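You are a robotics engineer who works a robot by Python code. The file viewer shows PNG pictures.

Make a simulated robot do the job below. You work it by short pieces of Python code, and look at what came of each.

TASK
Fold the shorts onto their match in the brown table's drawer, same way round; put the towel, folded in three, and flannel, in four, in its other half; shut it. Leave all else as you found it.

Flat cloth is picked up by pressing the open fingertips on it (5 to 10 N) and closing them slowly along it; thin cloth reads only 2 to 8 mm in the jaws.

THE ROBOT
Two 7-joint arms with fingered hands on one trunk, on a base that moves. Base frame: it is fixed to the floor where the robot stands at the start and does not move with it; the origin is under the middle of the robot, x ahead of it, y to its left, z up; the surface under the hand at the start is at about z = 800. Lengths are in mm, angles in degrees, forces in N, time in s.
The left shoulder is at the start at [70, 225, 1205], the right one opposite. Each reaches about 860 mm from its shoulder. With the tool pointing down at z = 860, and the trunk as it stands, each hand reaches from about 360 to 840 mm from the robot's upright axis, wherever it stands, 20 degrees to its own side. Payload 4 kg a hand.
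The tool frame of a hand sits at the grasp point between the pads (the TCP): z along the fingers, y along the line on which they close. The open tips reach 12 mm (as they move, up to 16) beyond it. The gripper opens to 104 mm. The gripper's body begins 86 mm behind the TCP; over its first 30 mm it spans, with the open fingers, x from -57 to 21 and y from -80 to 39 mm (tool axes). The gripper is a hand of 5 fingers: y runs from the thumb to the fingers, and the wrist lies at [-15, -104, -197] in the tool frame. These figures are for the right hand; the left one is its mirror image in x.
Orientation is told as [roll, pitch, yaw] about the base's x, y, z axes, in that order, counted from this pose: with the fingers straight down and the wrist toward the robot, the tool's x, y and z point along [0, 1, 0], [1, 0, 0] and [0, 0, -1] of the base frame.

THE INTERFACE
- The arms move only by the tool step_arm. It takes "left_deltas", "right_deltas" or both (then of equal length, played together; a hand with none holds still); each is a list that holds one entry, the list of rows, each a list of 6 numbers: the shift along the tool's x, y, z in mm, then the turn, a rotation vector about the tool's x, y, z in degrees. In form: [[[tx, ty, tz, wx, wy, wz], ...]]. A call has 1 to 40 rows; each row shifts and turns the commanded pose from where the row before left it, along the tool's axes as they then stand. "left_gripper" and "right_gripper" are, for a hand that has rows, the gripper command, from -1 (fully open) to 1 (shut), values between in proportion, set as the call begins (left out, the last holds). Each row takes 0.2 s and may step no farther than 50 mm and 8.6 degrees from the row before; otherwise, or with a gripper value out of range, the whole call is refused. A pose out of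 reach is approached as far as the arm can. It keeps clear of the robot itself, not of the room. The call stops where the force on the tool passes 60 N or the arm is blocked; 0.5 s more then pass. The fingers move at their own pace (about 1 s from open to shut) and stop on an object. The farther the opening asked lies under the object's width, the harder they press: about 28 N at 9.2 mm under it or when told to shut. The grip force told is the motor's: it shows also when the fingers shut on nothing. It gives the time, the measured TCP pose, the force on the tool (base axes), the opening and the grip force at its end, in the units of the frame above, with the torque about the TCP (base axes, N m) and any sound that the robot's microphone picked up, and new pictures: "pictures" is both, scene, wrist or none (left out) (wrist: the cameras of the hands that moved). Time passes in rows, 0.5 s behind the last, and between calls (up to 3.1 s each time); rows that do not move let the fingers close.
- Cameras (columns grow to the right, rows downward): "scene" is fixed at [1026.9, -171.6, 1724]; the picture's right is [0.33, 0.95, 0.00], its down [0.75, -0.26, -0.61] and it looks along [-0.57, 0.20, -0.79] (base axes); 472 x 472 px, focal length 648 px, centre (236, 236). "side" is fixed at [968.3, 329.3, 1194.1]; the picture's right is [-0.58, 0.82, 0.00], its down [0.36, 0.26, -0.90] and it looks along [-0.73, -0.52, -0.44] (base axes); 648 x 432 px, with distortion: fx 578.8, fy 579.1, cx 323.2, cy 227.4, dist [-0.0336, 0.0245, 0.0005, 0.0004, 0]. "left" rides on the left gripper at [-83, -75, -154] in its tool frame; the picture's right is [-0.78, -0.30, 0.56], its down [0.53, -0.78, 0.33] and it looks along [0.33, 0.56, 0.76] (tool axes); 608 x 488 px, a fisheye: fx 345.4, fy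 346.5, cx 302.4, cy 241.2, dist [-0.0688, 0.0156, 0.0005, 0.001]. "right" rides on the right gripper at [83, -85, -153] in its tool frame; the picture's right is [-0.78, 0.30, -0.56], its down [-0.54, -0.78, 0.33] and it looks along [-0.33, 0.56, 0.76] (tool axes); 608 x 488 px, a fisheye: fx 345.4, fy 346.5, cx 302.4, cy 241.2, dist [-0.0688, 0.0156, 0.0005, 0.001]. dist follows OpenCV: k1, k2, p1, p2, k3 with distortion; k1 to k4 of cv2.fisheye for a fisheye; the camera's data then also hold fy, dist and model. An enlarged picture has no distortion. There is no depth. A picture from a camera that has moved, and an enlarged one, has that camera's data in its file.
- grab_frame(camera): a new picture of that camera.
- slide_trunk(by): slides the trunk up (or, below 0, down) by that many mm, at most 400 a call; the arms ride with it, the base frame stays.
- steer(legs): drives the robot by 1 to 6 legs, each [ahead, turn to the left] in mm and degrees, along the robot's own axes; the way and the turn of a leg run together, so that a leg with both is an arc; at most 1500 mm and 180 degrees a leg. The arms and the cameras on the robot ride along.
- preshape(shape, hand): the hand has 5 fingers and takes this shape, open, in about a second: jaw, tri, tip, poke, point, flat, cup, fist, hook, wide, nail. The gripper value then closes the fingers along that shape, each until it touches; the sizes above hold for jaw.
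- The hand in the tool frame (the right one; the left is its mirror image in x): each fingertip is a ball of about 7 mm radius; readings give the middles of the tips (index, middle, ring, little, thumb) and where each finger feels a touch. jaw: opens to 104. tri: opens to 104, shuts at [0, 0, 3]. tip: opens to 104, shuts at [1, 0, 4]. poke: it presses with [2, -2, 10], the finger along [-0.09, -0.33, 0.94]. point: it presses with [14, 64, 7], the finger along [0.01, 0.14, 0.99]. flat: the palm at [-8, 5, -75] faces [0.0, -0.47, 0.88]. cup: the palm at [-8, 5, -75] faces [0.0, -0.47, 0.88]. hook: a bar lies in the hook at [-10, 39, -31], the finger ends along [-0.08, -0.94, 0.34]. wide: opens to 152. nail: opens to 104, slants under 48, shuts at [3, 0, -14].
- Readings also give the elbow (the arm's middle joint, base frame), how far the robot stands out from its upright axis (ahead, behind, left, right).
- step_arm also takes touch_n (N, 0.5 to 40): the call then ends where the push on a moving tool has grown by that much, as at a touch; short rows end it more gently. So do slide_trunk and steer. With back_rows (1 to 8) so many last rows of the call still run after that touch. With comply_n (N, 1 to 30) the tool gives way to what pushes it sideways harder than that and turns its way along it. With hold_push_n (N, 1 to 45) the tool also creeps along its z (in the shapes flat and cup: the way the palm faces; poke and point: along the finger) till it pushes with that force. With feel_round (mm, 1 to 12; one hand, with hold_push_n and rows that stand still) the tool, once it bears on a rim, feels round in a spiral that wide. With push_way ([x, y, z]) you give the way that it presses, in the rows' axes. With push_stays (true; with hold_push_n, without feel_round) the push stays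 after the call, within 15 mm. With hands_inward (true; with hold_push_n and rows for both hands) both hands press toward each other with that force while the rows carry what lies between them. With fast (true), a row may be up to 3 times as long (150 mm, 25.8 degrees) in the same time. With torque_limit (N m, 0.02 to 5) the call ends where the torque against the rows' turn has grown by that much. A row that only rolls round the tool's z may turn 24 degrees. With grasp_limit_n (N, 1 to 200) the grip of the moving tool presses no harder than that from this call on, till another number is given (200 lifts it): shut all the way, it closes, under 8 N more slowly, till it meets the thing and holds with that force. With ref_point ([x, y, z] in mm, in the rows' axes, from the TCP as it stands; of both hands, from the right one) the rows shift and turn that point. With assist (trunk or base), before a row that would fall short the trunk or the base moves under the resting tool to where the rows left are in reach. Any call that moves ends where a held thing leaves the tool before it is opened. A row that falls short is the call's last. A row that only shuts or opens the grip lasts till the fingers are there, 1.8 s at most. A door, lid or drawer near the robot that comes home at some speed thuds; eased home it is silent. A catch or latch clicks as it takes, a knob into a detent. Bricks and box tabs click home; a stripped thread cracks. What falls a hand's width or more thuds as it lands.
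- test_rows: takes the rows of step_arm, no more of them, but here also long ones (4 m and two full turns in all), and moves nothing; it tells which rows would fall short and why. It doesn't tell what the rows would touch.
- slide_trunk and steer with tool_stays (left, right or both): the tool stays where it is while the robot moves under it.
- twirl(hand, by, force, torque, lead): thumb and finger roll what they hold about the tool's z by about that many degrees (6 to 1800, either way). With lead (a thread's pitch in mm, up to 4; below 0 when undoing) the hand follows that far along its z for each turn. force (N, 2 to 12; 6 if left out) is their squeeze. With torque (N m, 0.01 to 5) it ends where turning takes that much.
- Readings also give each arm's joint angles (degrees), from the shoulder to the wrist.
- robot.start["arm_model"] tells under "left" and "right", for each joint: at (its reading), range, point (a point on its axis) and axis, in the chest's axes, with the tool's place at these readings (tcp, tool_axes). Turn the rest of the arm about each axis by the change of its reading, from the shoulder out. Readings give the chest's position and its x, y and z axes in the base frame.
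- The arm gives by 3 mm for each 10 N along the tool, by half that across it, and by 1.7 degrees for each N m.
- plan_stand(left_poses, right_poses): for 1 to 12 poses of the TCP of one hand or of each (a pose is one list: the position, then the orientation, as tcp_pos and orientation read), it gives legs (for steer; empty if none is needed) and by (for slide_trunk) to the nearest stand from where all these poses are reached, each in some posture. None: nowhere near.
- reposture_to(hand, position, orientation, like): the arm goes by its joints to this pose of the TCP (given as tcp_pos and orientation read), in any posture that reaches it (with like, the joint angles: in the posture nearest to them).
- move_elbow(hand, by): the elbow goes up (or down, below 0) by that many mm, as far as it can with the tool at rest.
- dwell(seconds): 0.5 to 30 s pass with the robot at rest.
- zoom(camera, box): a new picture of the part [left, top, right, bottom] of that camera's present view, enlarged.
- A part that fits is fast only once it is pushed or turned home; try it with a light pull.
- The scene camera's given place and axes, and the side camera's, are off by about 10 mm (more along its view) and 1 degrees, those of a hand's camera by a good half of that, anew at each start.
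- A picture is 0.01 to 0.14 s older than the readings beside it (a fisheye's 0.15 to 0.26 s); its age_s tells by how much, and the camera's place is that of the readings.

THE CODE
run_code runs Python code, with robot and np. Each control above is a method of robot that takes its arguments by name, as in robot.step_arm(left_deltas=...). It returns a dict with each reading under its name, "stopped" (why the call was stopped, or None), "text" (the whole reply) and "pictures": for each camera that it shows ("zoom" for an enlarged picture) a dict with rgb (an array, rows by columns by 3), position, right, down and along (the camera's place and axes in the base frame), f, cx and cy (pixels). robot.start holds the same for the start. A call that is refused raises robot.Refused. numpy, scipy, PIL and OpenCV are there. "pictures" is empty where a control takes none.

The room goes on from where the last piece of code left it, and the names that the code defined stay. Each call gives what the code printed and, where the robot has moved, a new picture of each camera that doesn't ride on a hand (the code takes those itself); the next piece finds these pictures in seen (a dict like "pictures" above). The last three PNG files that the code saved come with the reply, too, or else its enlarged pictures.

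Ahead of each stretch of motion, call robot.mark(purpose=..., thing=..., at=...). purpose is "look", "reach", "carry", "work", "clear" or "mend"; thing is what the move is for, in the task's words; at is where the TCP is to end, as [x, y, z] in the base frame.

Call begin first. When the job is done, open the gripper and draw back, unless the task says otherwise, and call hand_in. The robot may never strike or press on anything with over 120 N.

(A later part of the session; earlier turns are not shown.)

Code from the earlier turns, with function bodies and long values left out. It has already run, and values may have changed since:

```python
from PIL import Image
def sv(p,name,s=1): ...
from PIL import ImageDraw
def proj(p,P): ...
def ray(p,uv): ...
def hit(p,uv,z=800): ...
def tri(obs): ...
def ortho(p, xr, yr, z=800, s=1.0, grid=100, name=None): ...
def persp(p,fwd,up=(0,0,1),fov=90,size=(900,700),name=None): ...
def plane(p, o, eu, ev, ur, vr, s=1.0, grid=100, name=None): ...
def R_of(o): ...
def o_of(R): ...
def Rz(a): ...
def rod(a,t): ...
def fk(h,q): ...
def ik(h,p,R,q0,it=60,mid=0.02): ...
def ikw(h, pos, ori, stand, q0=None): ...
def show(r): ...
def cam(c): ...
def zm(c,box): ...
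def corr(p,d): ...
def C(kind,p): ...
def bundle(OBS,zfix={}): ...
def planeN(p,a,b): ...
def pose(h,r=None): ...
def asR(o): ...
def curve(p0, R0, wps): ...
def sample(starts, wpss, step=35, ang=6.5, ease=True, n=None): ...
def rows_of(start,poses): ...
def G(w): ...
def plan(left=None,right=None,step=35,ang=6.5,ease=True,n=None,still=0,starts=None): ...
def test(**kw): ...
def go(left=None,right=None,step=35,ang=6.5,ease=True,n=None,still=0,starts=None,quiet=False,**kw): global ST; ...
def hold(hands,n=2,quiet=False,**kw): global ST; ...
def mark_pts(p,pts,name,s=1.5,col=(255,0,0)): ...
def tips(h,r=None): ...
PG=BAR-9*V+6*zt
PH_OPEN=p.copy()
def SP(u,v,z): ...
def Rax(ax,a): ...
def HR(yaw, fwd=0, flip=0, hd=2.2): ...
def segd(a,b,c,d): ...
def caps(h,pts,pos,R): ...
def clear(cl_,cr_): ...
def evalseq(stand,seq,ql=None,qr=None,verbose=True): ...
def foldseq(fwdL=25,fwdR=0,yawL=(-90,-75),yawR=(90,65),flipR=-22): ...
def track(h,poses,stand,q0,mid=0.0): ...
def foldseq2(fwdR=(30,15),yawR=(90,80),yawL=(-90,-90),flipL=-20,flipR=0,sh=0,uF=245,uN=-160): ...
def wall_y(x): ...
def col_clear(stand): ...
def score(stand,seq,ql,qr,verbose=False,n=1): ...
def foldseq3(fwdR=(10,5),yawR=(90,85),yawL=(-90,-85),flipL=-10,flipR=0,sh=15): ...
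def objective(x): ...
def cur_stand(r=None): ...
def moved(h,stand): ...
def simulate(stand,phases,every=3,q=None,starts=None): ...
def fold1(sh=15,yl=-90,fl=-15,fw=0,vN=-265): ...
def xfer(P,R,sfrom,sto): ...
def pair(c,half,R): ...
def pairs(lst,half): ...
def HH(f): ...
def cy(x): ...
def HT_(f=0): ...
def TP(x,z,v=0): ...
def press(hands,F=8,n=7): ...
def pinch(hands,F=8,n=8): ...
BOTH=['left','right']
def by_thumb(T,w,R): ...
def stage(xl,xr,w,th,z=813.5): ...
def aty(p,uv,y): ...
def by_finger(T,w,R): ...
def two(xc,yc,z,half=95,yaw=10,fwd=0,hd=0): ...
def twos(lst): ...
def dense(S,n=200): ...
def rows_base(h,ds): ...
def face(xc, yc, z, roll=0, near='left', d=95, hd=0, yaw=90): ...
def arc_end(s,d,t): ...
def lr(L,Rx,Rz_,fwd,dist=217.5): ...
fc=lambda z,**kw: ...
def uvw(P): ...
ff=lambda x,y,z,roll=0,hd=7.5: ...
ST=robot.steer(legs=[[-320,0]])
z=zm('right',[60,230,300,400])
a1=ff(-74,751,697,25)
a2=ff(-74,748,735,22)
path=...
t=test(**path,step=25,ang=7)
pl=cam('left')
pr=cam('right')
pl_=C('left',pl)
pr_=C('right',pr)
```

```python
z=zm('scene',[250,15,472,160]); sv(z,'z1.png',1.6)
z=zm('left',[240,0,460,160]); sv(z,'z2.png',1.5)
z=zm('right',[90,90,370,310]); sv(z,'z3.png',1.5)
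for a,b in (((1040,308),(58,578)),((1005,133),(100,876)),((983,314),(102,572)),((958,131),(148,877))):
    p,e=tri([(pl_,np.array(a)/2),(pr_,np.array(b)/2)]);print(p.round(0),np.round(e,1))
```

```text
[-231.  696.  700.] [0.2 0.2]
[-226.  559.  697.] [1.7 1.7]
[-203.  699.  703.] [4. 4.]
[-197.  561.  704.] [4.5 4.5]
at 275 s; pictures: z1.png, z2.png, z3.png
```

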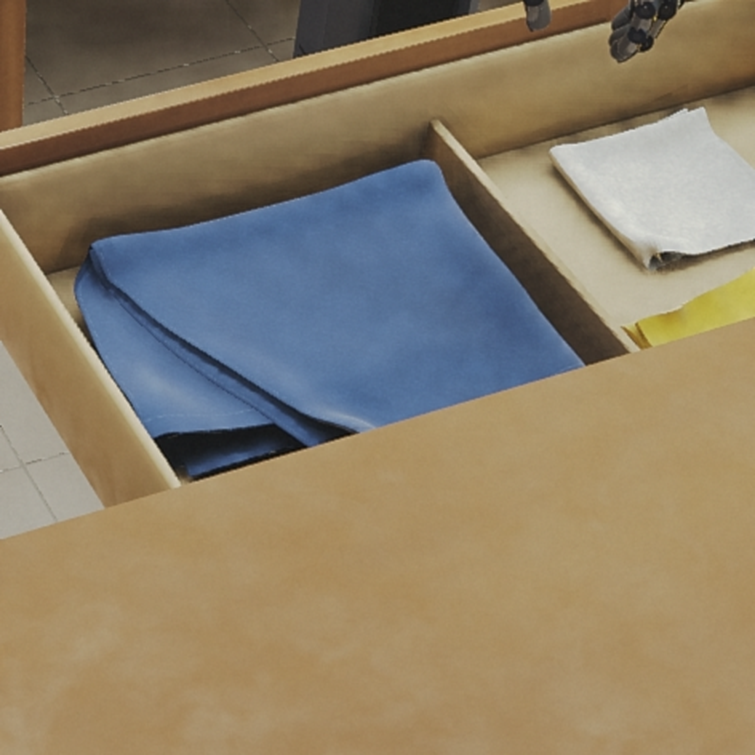

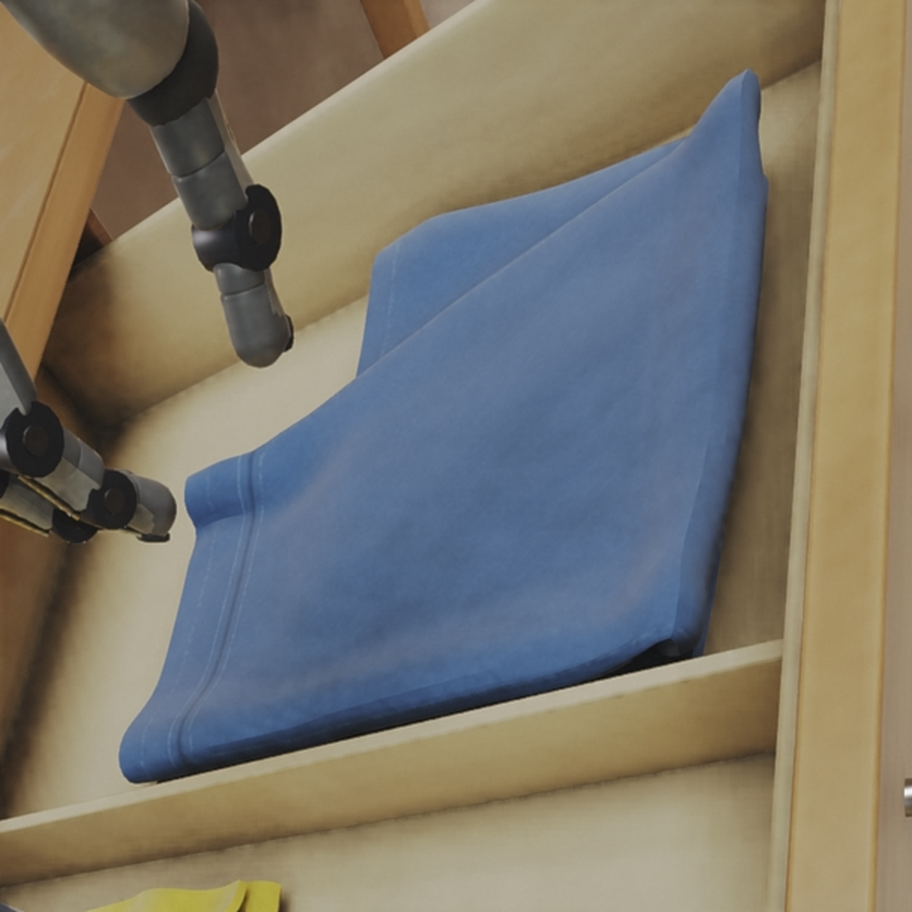

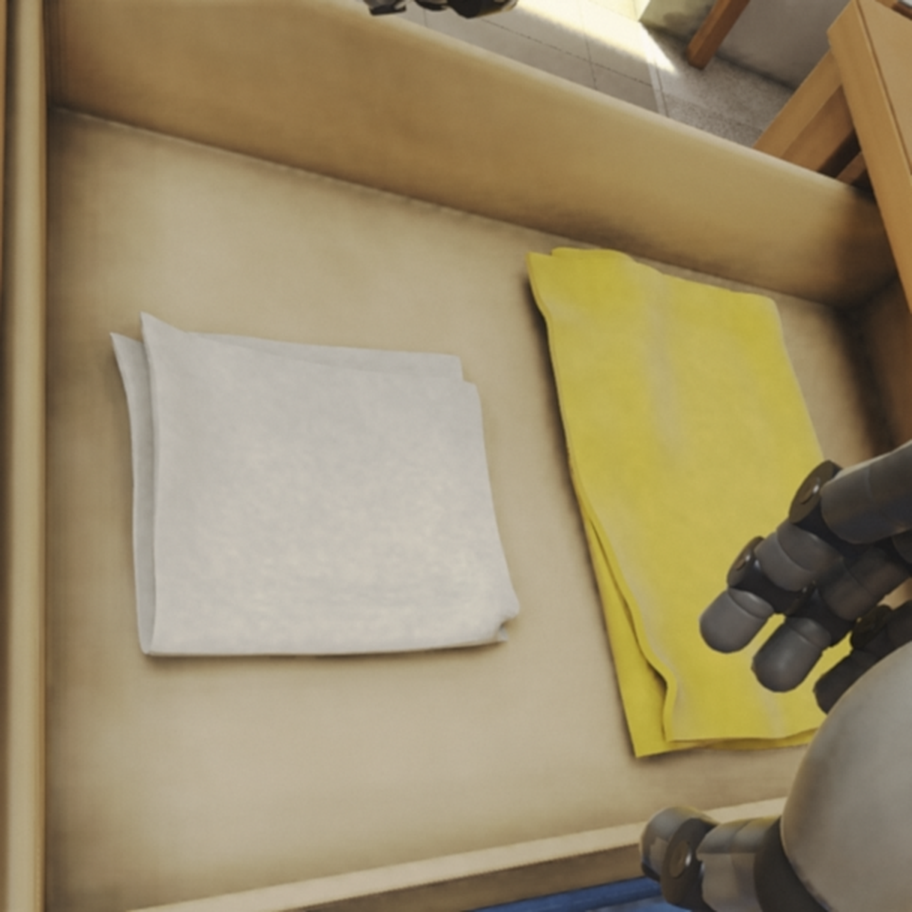

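```python
Ux=np.array([np.cos(np.radians(2.5)),np.sin(np.radians(2.5)),0])
RP=HR(0,52,0,2.5)
P0=np.array([-228,640,752.]);P1=P0+386*Ux
app=[(np.array([-150,648,865.]),HR(30,14,0,2.5)),(np.array([-240,640,825.]),HR(8,38,0,2.5)),(P0+[-10,0,14],HR(0,50,0,2.5)),(P0,RP)]
t=test(right=app+[(P1+30*Ux,RP)],step=35,ang=7)
_=simulate(cur_stand(),[('app',dict(right=app)),('push',dict(right=[(P1+30*Ux,RP)]))])
print(P1)
```

```text
25 rows: every row is in reach
right fingertips at the last pose, as now bent (base frame): [[207.0, 666.0, 770.0], [208.0, 649.0, 770.0], [206.0, 632.0, 773.0], [198.0, 617.0, 782.0], [174.0, 659.0, 729.0]]
app gap 155 wall 658
    left err 0 q [ 60.  42. -88. 125.  38. -59.  42.] margin [110.  65.  59.  19. 126.  56. 130.] elbow [-200. 1281. 1076.] min ez 1076
    right err 0 q [ -35.   41.  -36.  107. -115.  -51.  136.] margin [19. 64. 94.  2. 49. 61. 36.] elbow [-624.  449.  984.] min ez 984
push gap 119 wall 782
    left err 0 q [ 60.  42. -88. 125.  38. -59.  42.] margin [110.  65.  59.  19. 126.  56. 130.] elbow [-200. 1281. 1076.] min ez 1076
    right err 0 q [  32.   14.  -46.   45. -112.  -28.  151.] margin [ 33.  37. 101.  38.  50.  66.  21.] elbow [-297.  566.  937.] min ez 899
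[157.6 656.8 752. ]
at 275 s; pictures: scene, side
```

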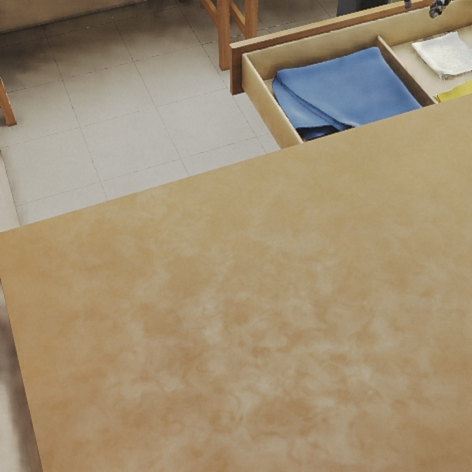

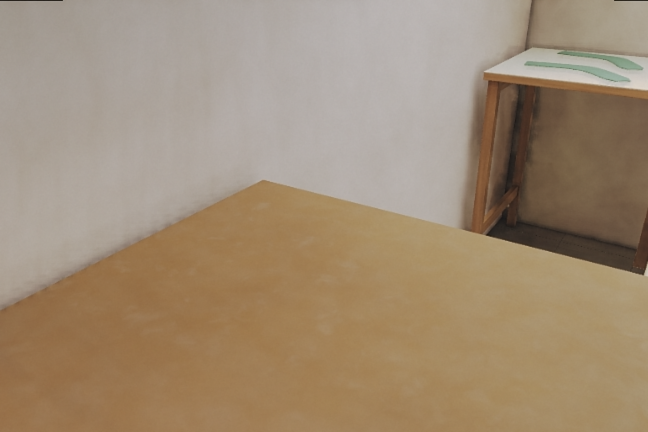

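```python
print(PG,PH_OPEN)
for fwd,yaw in((30,0),(38,0)):
    R=HR(yaw,fwd,0,2.5);Pg=np.array([-229,634,693.])
    ap=[(np.array([-160,645,850.]),HR(30,8,0,2.5)),(np.array([-255,636,805.]),HR(8,22,0,2.5)),(Pg-55*R[:,2],R),(Pg,R)]
    print('== fwd',fwd);_=simulate(cur_stand(),[('app',dict(right=ap)),('push',dict(right=[(Pg+392*Ux,R)]))])
    t=test(right=ap+[(Pg+395*Ux,R)],step=35,ang=7)
b=ortho(pr_,(-280,-150),(520,740),z=699,s=4,grid=20,name='o2.png')
a=ortho(pl_,(-280,-150),(520,740),z=699,s=4,grid=20,name='o1.png')
```

```text
[158.4 632.1 693.8] [-241.8  616.2  691.9]
== fwd 30
app gap 156 wall 656
    left err 0 q [ 60.  42. -88. 125.  38. -59.  42.] margin [110.  65.  59.  19. 126.  56. 130.] elbow [-200. 1281. 1076.] min ez 1076
    right err 0 q [-29.  46. -41. 110. -79. -41. 111.] margin [30. 69. 93.  1. 85. 61. 61.] elbow [-592.  424.  988.] min ez 988
push gap 124 wall 755
    left err 0 q [ 60.  42. -88. 125.  38. -59.  42.] margin [110.  65.  59.  19. 126.  56. 130.] elbow [-200. 1281. 1076.] min ez 1076
    right err 0 q [ 32.  16. -46.  50. -44. -14.  86.] margin [40. 39. 99. 34. 89. 76. 63.] elbow [-298.  553.  940.] min ez 925
24 rows: every row is in reach
right fingertips at the last pose, as now bent (base frame): [[191.0, 659.0, 703.0], [191.0, 642.0, 703.0], [190.0, 625.0, 706.0], [187.0, 610.0, 718.0], [145.0, 651.0, 677.0]]
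== fwd 38
app gap 156 wall 656
    left err 0 q [ 60.  42. -88. 125.  38. -59.  42.] margin [110.  65.  59.  19. 126.  56. 130.] elbow [-200. 1281. 1076.] min ez 1076
    right err 0 q [-29.  44. -42. 105. -96. -45. 126.] margin [28. 67. 93.  1. 68. 61. 46.] elbow [-596.  434.  981.] min ez 981
push gap 134 wall 766
    left err 0 q [ 60.  42. -88. 125.  38. -59.  42.] margin [110.  65.  59.  19. 126.  56. 130.] elbow [-200. 1281. 1076.] min ez 1076
    right err 0 q [ 30.  15. -45.  46. -92. -17. 131.] margin [ 40.  38. 102.  40.  70.  72.  41.] elbow [-305.  562.  933.] min ez 907
25 rows: every row is in reach
right fingertips at the last pose, as now bent (base frame): [[189.0, 659.0, 706.0], [190.0, 642.0, 706.0], [188.0, 625.0, 709.0], [183.0, 610.0, 720.0], [147.0, 651.0, 674.0]]
at 275 s; pictures: scene, side, o2.png, o1.png
```

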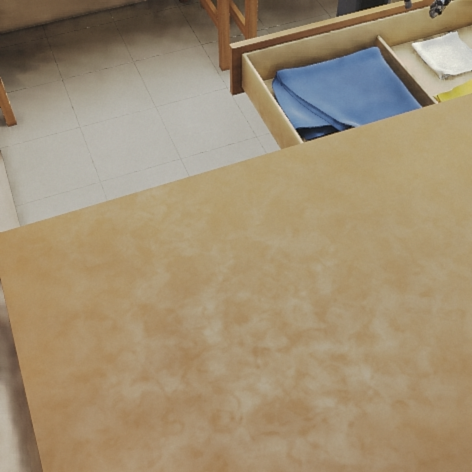

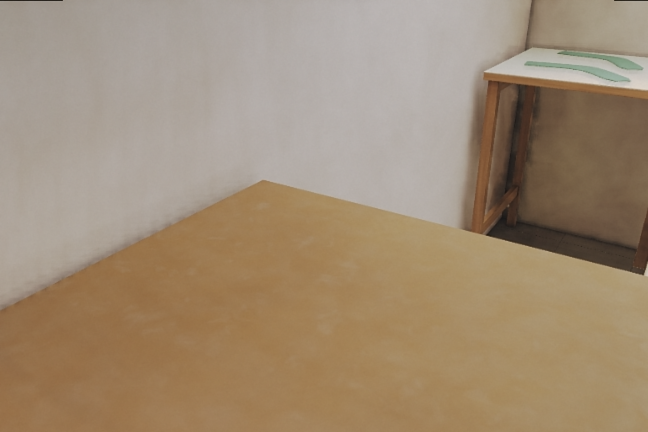

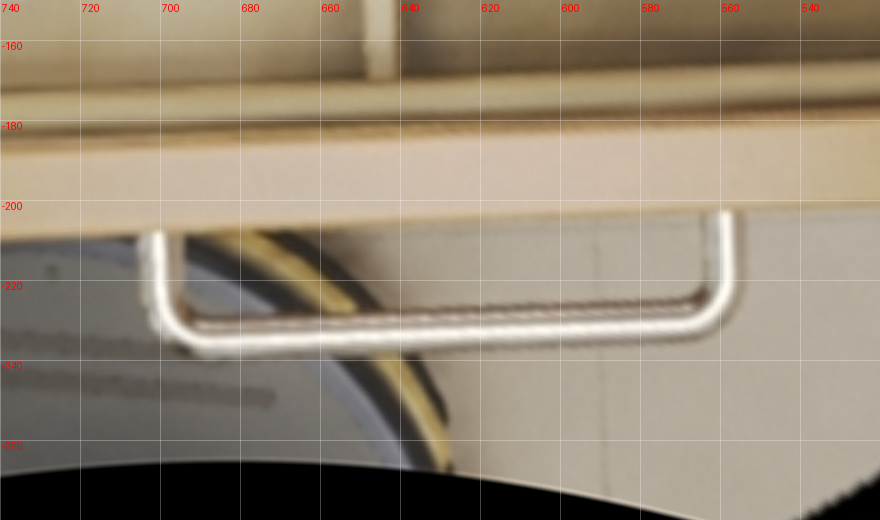

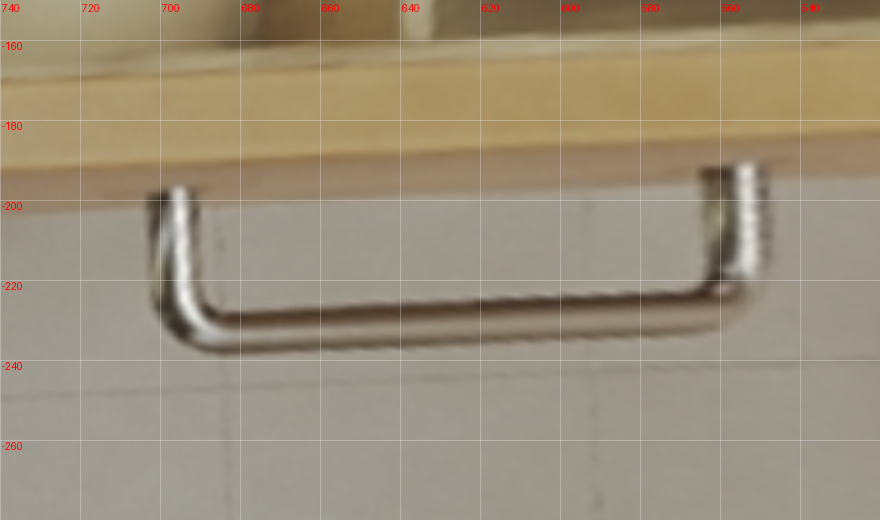

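```python
RP=HR(0,30,0,2.5);P0=np.array([-262,640,684.])
app=[(np.array([-170,650,845.]),HR(45,5,0,2.5)),(np.array([-255,645,788.]),HR(25,18,0,2.5)),(np.array([-277,640,718.]),HR(6,28,0,2.5)),(P0,RP)]
P1=P0+375*Ux
_=simulate(cur_stand(),[('app',dict(right=app)),('push',dict(right=[(P1+35*Ux,RP)]))])
t=test(right=app+[(P1+35*Ux,RP)],step=30,ang=7)
if 'every row is in reach' in t['text']:
    robot.mark(purpose='reach',thing='drawer',at=[float(v) for v in P0])
    go(right=app,step=30,ang=7,right_gripper=G(4))
    if not ST['stopped']:
        pl=cam('left'); sv(pl,'l0.png',2)
        robot.mark(purpose='work',thing='drawer',at=[132,657,684])
        go(right=[(P1,RP)],step=24)
pl=cam('left'); pr=cam('right')
sv(pl,'l.png',2); sv(pr,'r.png',2)
```

```text
app gap 152 wall 651
    left err 0 q [ 60.  42. -88. 125.  38. -59.  42.] margin [110.  65.  59.  19. 126.  56. 130.] elbow [-200. 1281. 1076.] min ez 1076
    right err 0 q [-39.  39. -31. 109. -91. -35. 116.] margin [22. 62. 93.  5. 73. 60. 56.] elbow [-641.  457.  989.] min ez 989
push gap 122 wall 792
    left err 0 q [ 60.  42. -88. 125.  38. -59.  42.] margin [110.  65.  59.  19. 126.  56. 130.] elbow [-200. 1281. 1076.] min ez 1076
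    right err 0 q [ 28.  15. -40.  53. -45. -14.  81.] margin [ 30.  38. 105.  35.  77.  82.  60.] elbow [-316.  562.  926.] min ez 910
27 rows: every row is in reach
right fingertips at the last pose, as now bent (base frame): [[172.0, 666.0, 693.0], [173.0, 649.0, 693.0], [172.0, 632.0, 697.0], [168.0, 616.0, 708.0], [126.0, 658.0, 668.0]]
stopped: None t 278.6 base [-527.9, 874.6, -4.3] chest [-528.2, 875.9, 1203.2]
left [-120.8, 880.1, 860.1] [0.2, 0.0, -52.8] F [-0.5, 1.9, -0.2] w 37.1 ff 0.0 q [60.3, 41.7, -87.9, 125.5, 37.7, -59.4, 42.5] el [-199.0, 1281.0, 1075.0]
right [-262.2, 640.5, 683.5] [-0.2, -30.5, 2.7] F [-1.5, 0.8, 3.0] w 4.3 ff 0.1 q [-40.1, 37.2, -28.9, 109.0, -93.4, -32.6, 116.3] el [-650.0, 468.0, 986.0]
  > right_touch: [-, [-11.6, 28.5, -0.5], -, -, -]
  > right joints allow a turn about the tool's z of: [100.0, -280.0]
stopped: None t 282.6 base [-527.9, 874.6, -4.3] chest [-527.6, 875.9, 1203.8]
left [-120.4, 880.1, 859.9] [0.1, 0.1, -52.7] F [-1.3, 2.5, -0.1] w 37.1 ff 0.1 q [60.2, 41.7, -87.9, 125.4, 37.6, -59.3, 42.5] el [-199.0, 1281.0, 1076.0]
right [113.2, 655.8, 681.2] [0.4, -29.6, 2.3] F [-1.5, 1.0, -0.7] w 3.5 ff 0.1 q [22.2, 18.4, -39.7, 62.2, -40.6, -16.7, 76.6] el [-349.0, 544.0, 916.0]
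  > right_touch: [-, [-11.6, 30.4, -1.3], -, -, -]
  > right joints allow a turn about the tool's z of: [80.0, -120.0]
at 283 s; pictures: scene, side, l0.png, l.png, r.png
```

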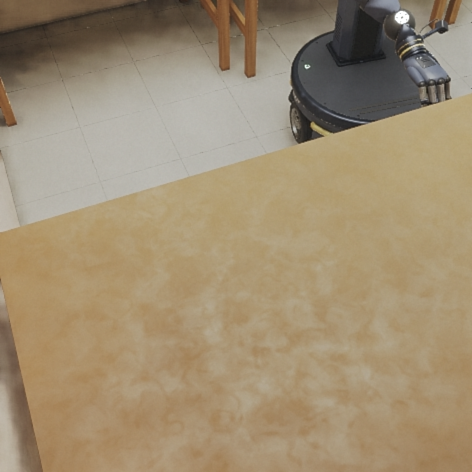

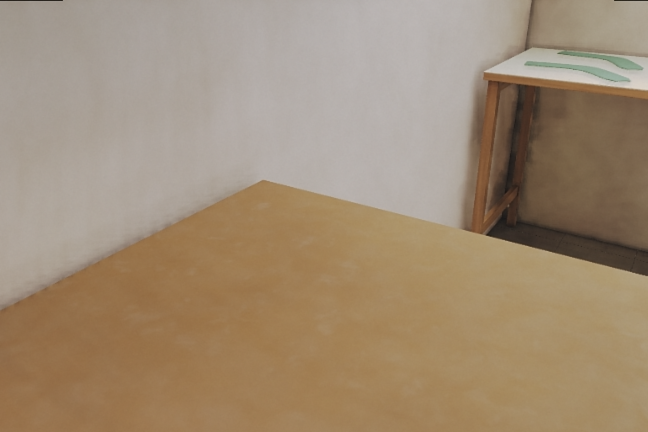

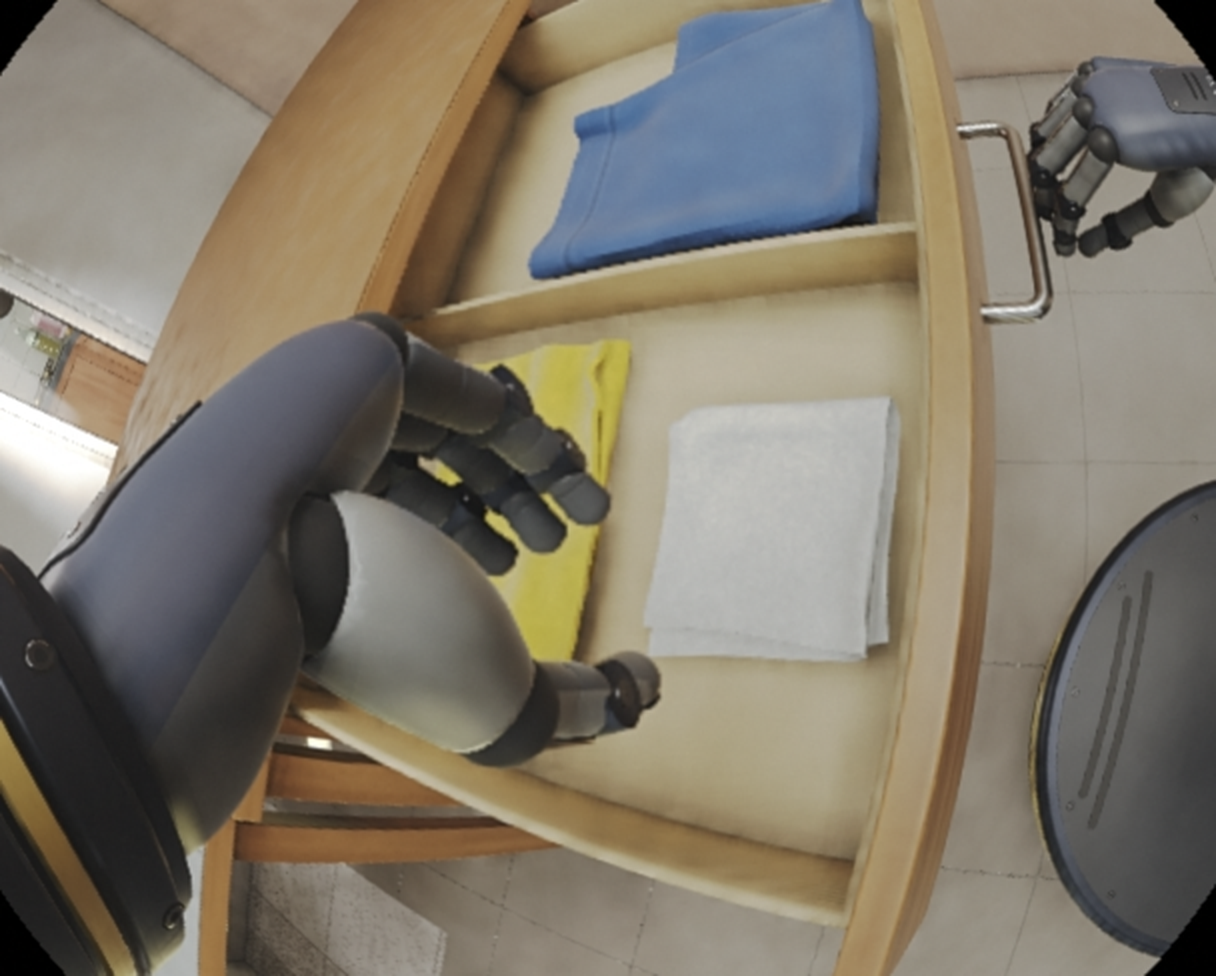

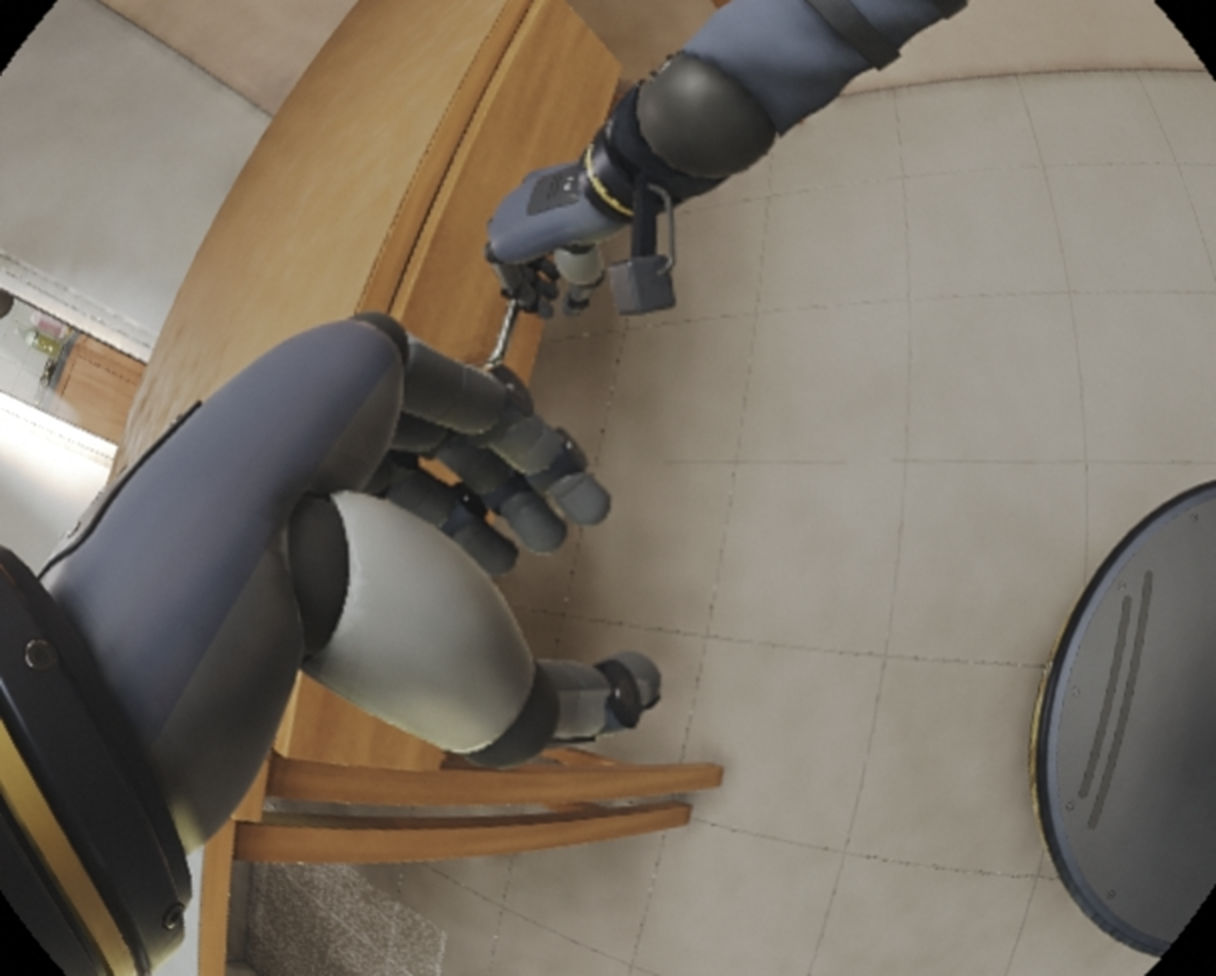

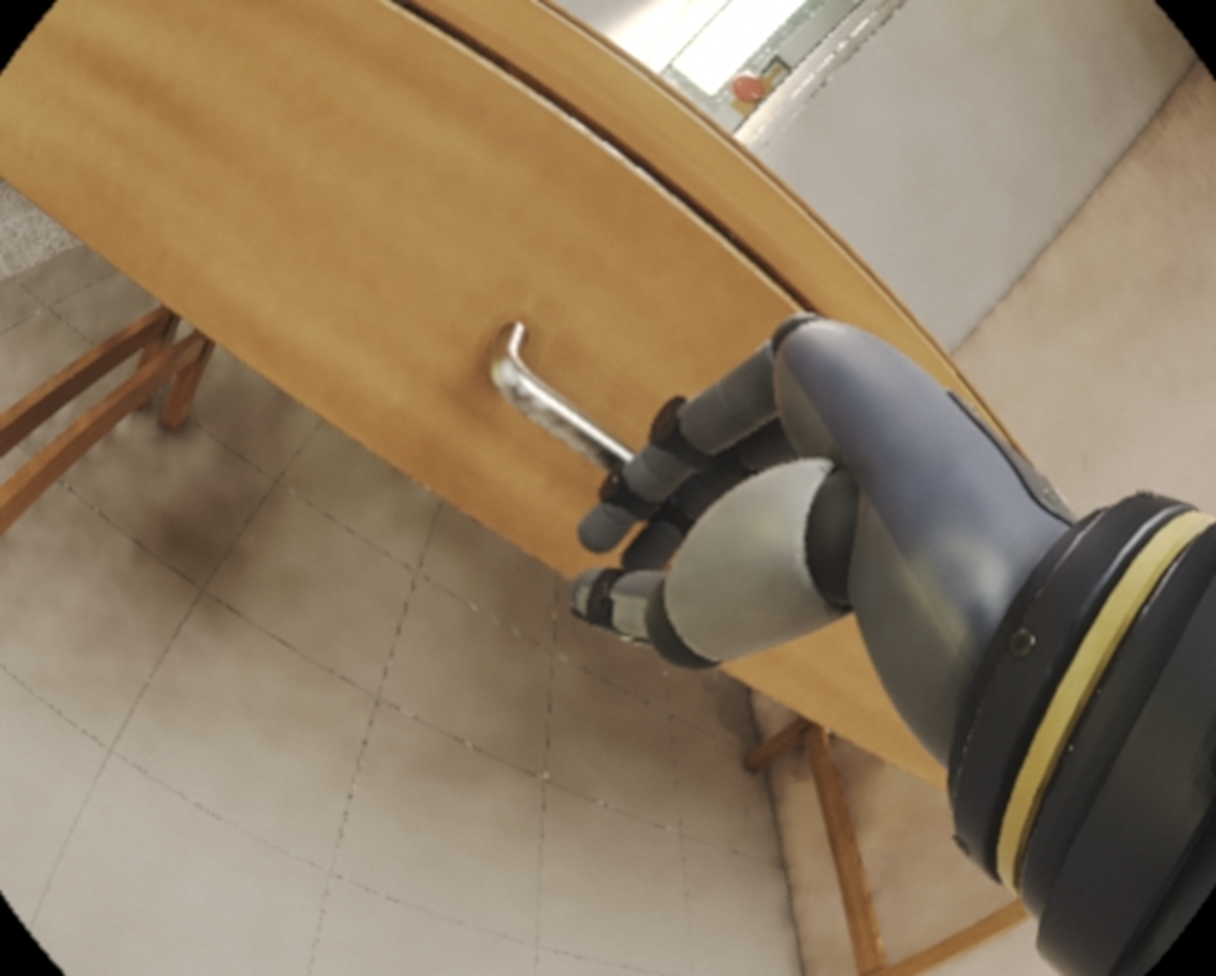

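```python
R=pose('right')[1]
robot.mark(purpose='work',thing='drawer',at=[125,657,682])
ST=robot.step_arm(right_deltas=[[list(R.T@(3.0*Ux))+[0,0,0]]*8],touch_n=9); show(ST)
print([l for l in ST['text'].split('\n') if 'sound' in l or 'hear' in l])
pr=cam('right'); sv(pr,'r.png',2)
z=zm('left',[150,0,330,200]); sv(z,'z1.png',1.3)
```

```text
stopped: stopped in row 7 (right hand): the force on the tool changed by as much as was asked; the commanded pose now lies on the row's line, as far along as the tool got t 284.5 base [-527.9, 874.6, -4.3] chest [-528.7, 875.8, 1203.8]
left [-121.2, 880.1, 860.2] [0.2, 0.1, -52.7] F [-0.9, 2.8, -0.4] w 37.1 ff 0.0 q [60.2, 41.7, -87.9, 125.4, 37.6, -59.3, 42.5] el [-199.0, 1281.0, 1076.0]
right [124.5, 655.9, 681.6] [0.3, -29.8, 2.2] F [-9.1, -0.6, 1.8] w 3.9 ff 0.0 q [23.8, 16.6, -38.6, 58.8, -41.8, -15.2, 76.5] el [-339.0, 553.0, 918.0]
  > right_touch: [-, [-10.7, 28.3, -2.1], -, -, -]
  > right joints allow a turn about the tool's z of: [70.0, -100.0]
  > heard: thud
  > stopped in row 7 (right hand): the force on the tool changed by as much as was asked; the commanded pose now lies on the row's line, as far along as the tool got
['heard: thud']
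at 285 s; pictures: scene, side, r.png, z1.png
```

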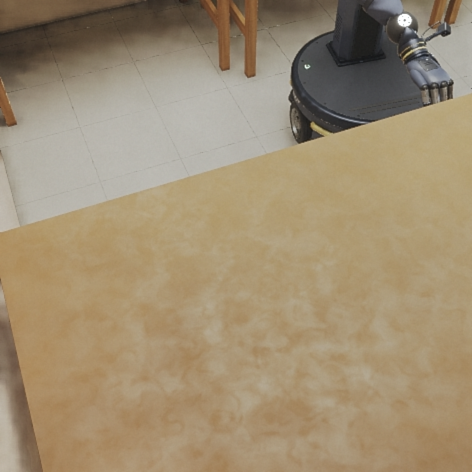

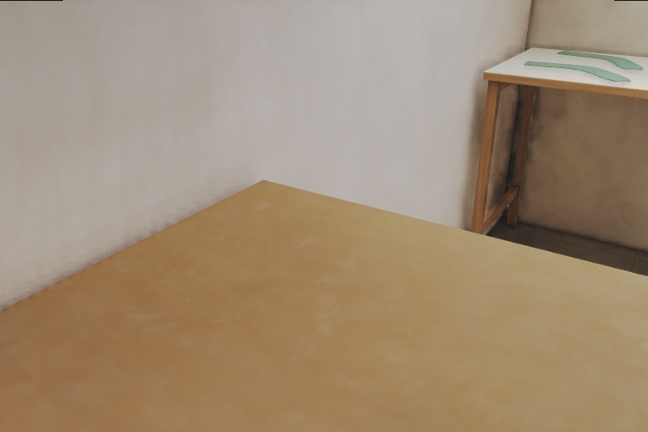

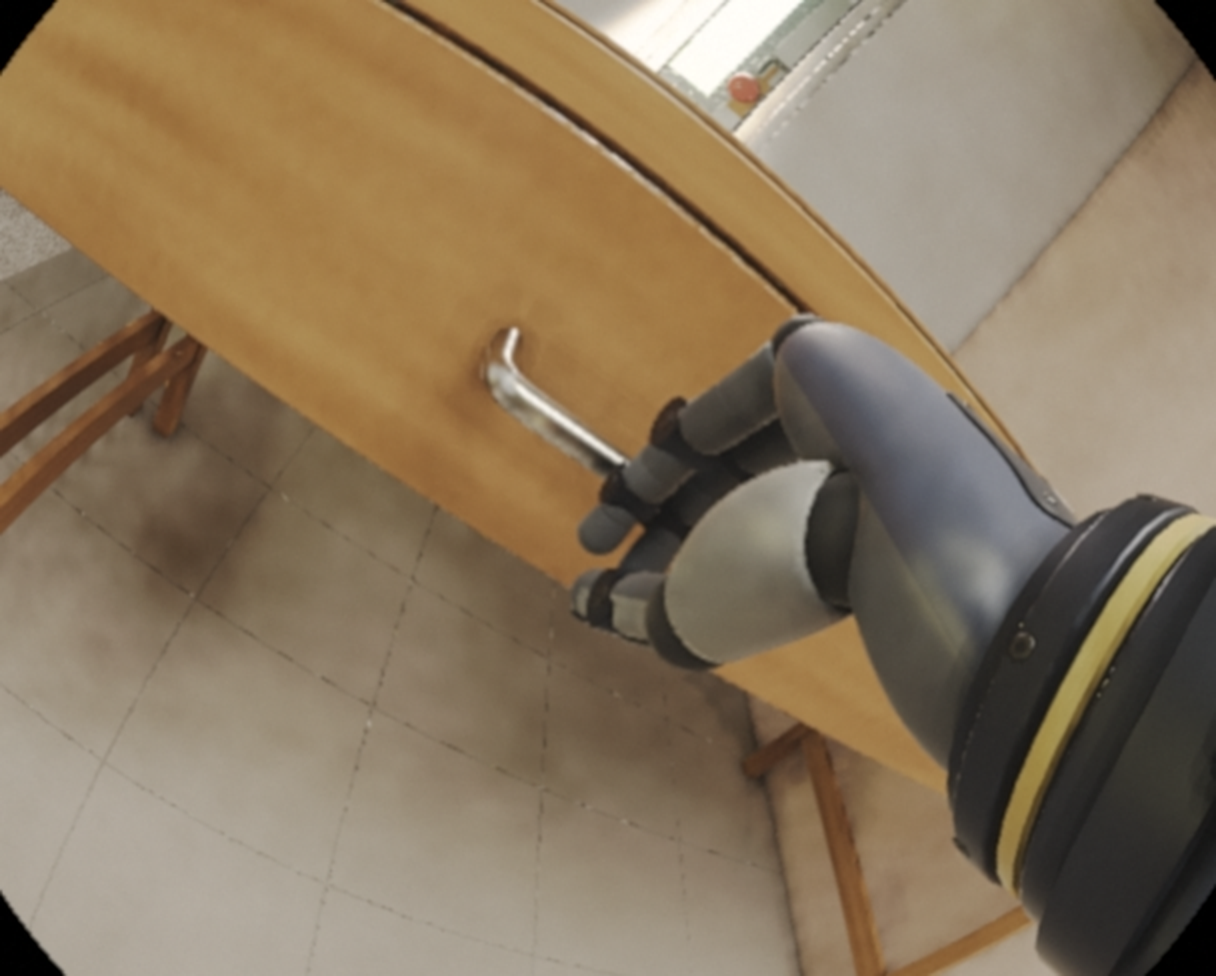

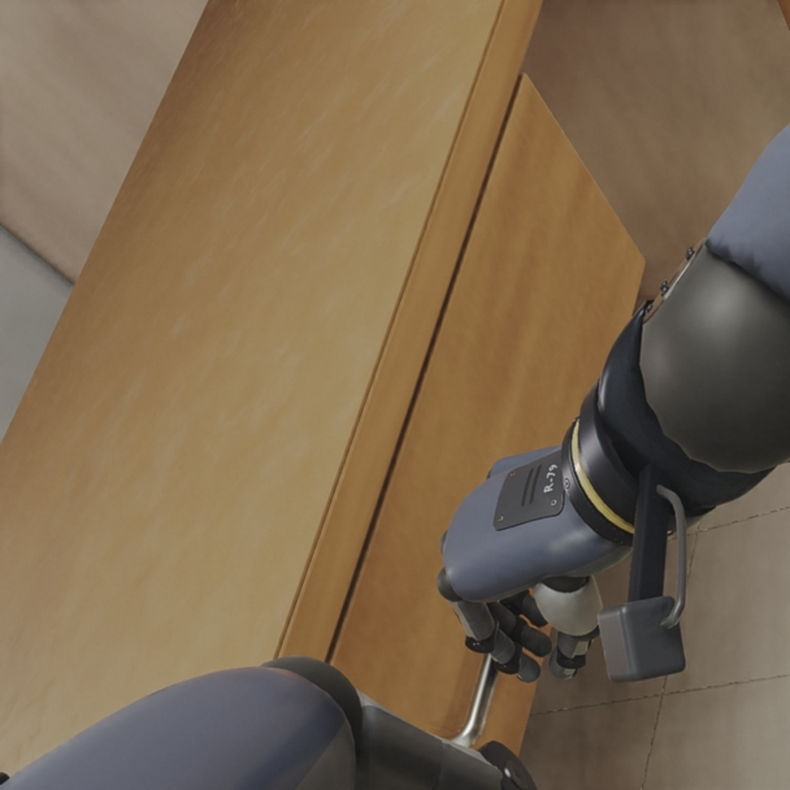

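```python
p=pose('right')[0];pL=pose('left')
robot.mark(purpose='clear',thing='drawer',at=[-45,640,720])
go(right=[(p-60*Ux+[0,0,4],RP),(np.array([-45,640,720.]),HR(0,28,0,2.5))],left=[pL,pL],step=28,ease=False,right_gripper=-1,left_gripper=-1,still=1)
pl=cam('left'); pr=cam('right')
pl_=C('left',pl); pr_=C('right',pr)
sv(pl,'l.png',2); sv(pr,'r.png',2)
im=Image.open('r.png');D=ImageDraw.Draw(im)
for y in (572,641,708):
    q_=proj(pr_,np.array([155-(y-641)*.0437,y,699.]))*2;D.ellipse([q_[0]-3,q_[1]-3,q_[0]+3,q_[1]+3],fill=(255,0,0))
im.save('r.png')
im=Image.open('l.png');D=ImageDraw.Draw(im)
for y in (572,641,708):
    q_=proj(pl_,np.array([155-(y-641)*.0437,y,699.]))*2;D.ellipse([q_[0]-3,q_[1]-3,q_[0]+3,q_[1]+3],fill=(255,0,0))
im.save('l.png')
```

```text
stopped: None t 286.4 base [-527.9, 874.6, -4.3] chest [-527.9, 875.6, 1203.7]
left [-120.6, 880.0, 860.0] [0.1, 0.1, -52.7] F [-0.7, 2.6, -0.6] w 98.7 ff 0.0 q [60.3, 41.7, -87.9, 125.4, 37.6, -59.3, 42.4] el [-199.0, 1281.0, 1076.0]
right [-42.3, 640.1, 719.6] [-0.2, -28.1, 2.9] F [1.7, -2.5, 1.2] w 101.0 ff 0.1 q [-1.0, 36.7, -38.5, 101.0, -35.2, -31.6, 73.4] el [-479.0, 459.0, 932.0]
  > left joints allow a turn about the tool's z of: [210.0, -120.0]
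  > right joints allow a turn about the tool's z of: [90.0, -300.0]
at 286 s; pictures: scene, side, r.png, l.png
```

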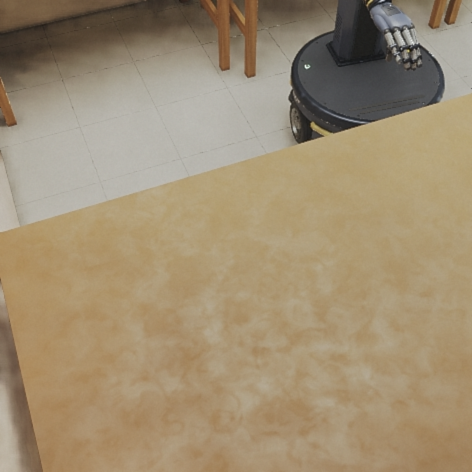

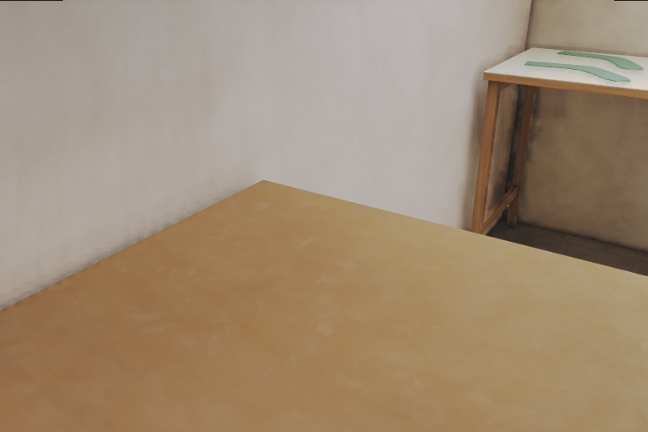

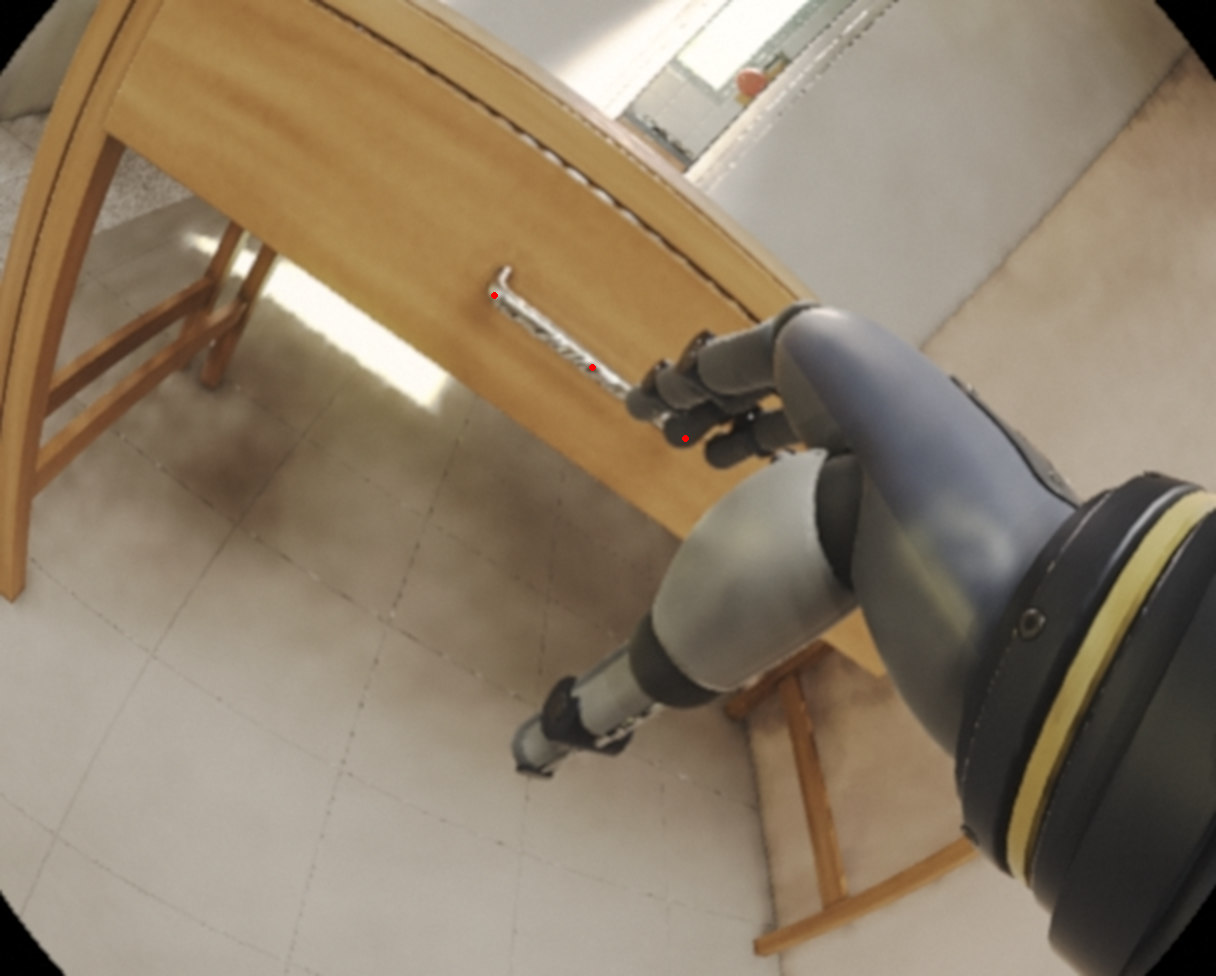

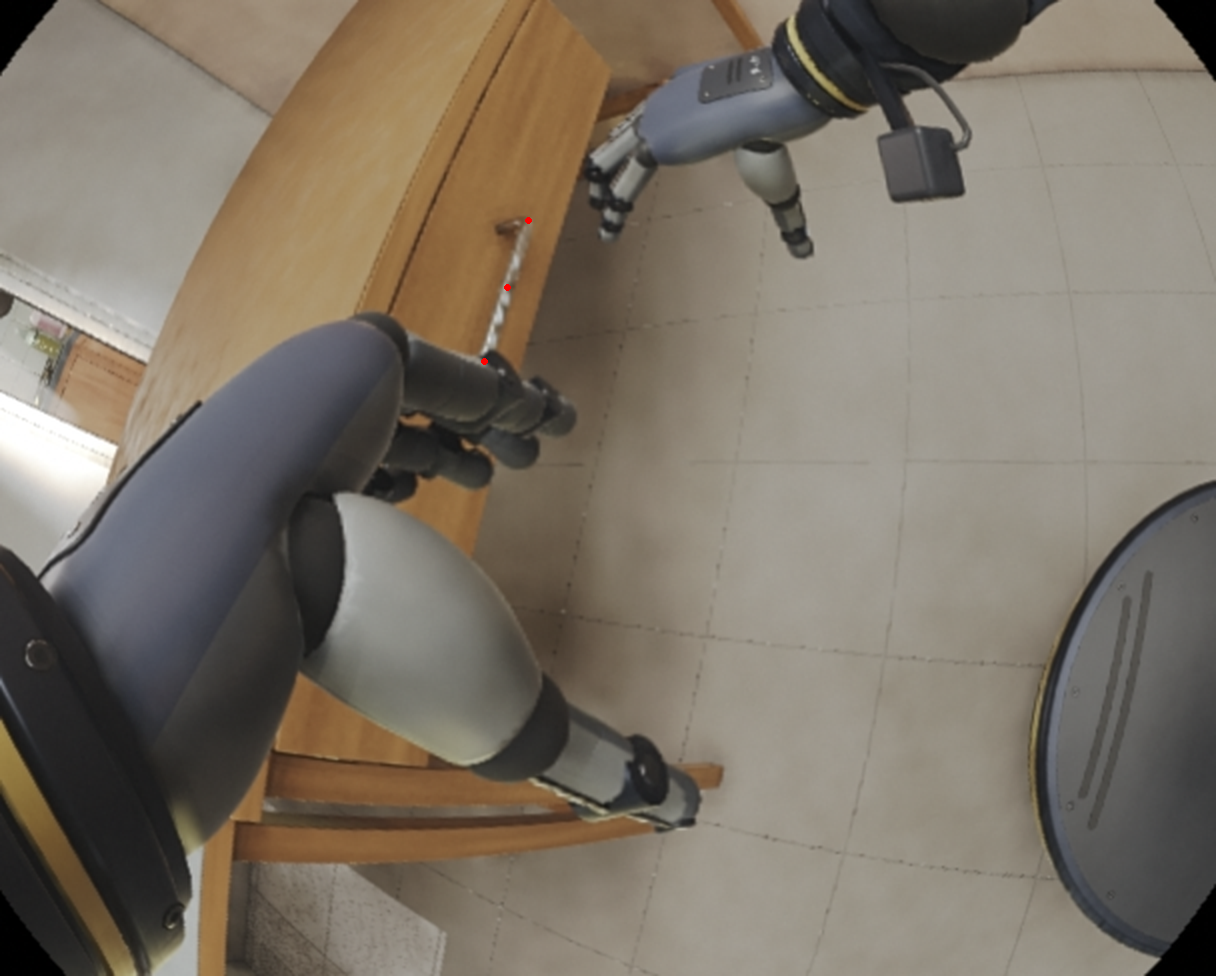

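Request:
hand_in()

```text
Handed in.
```

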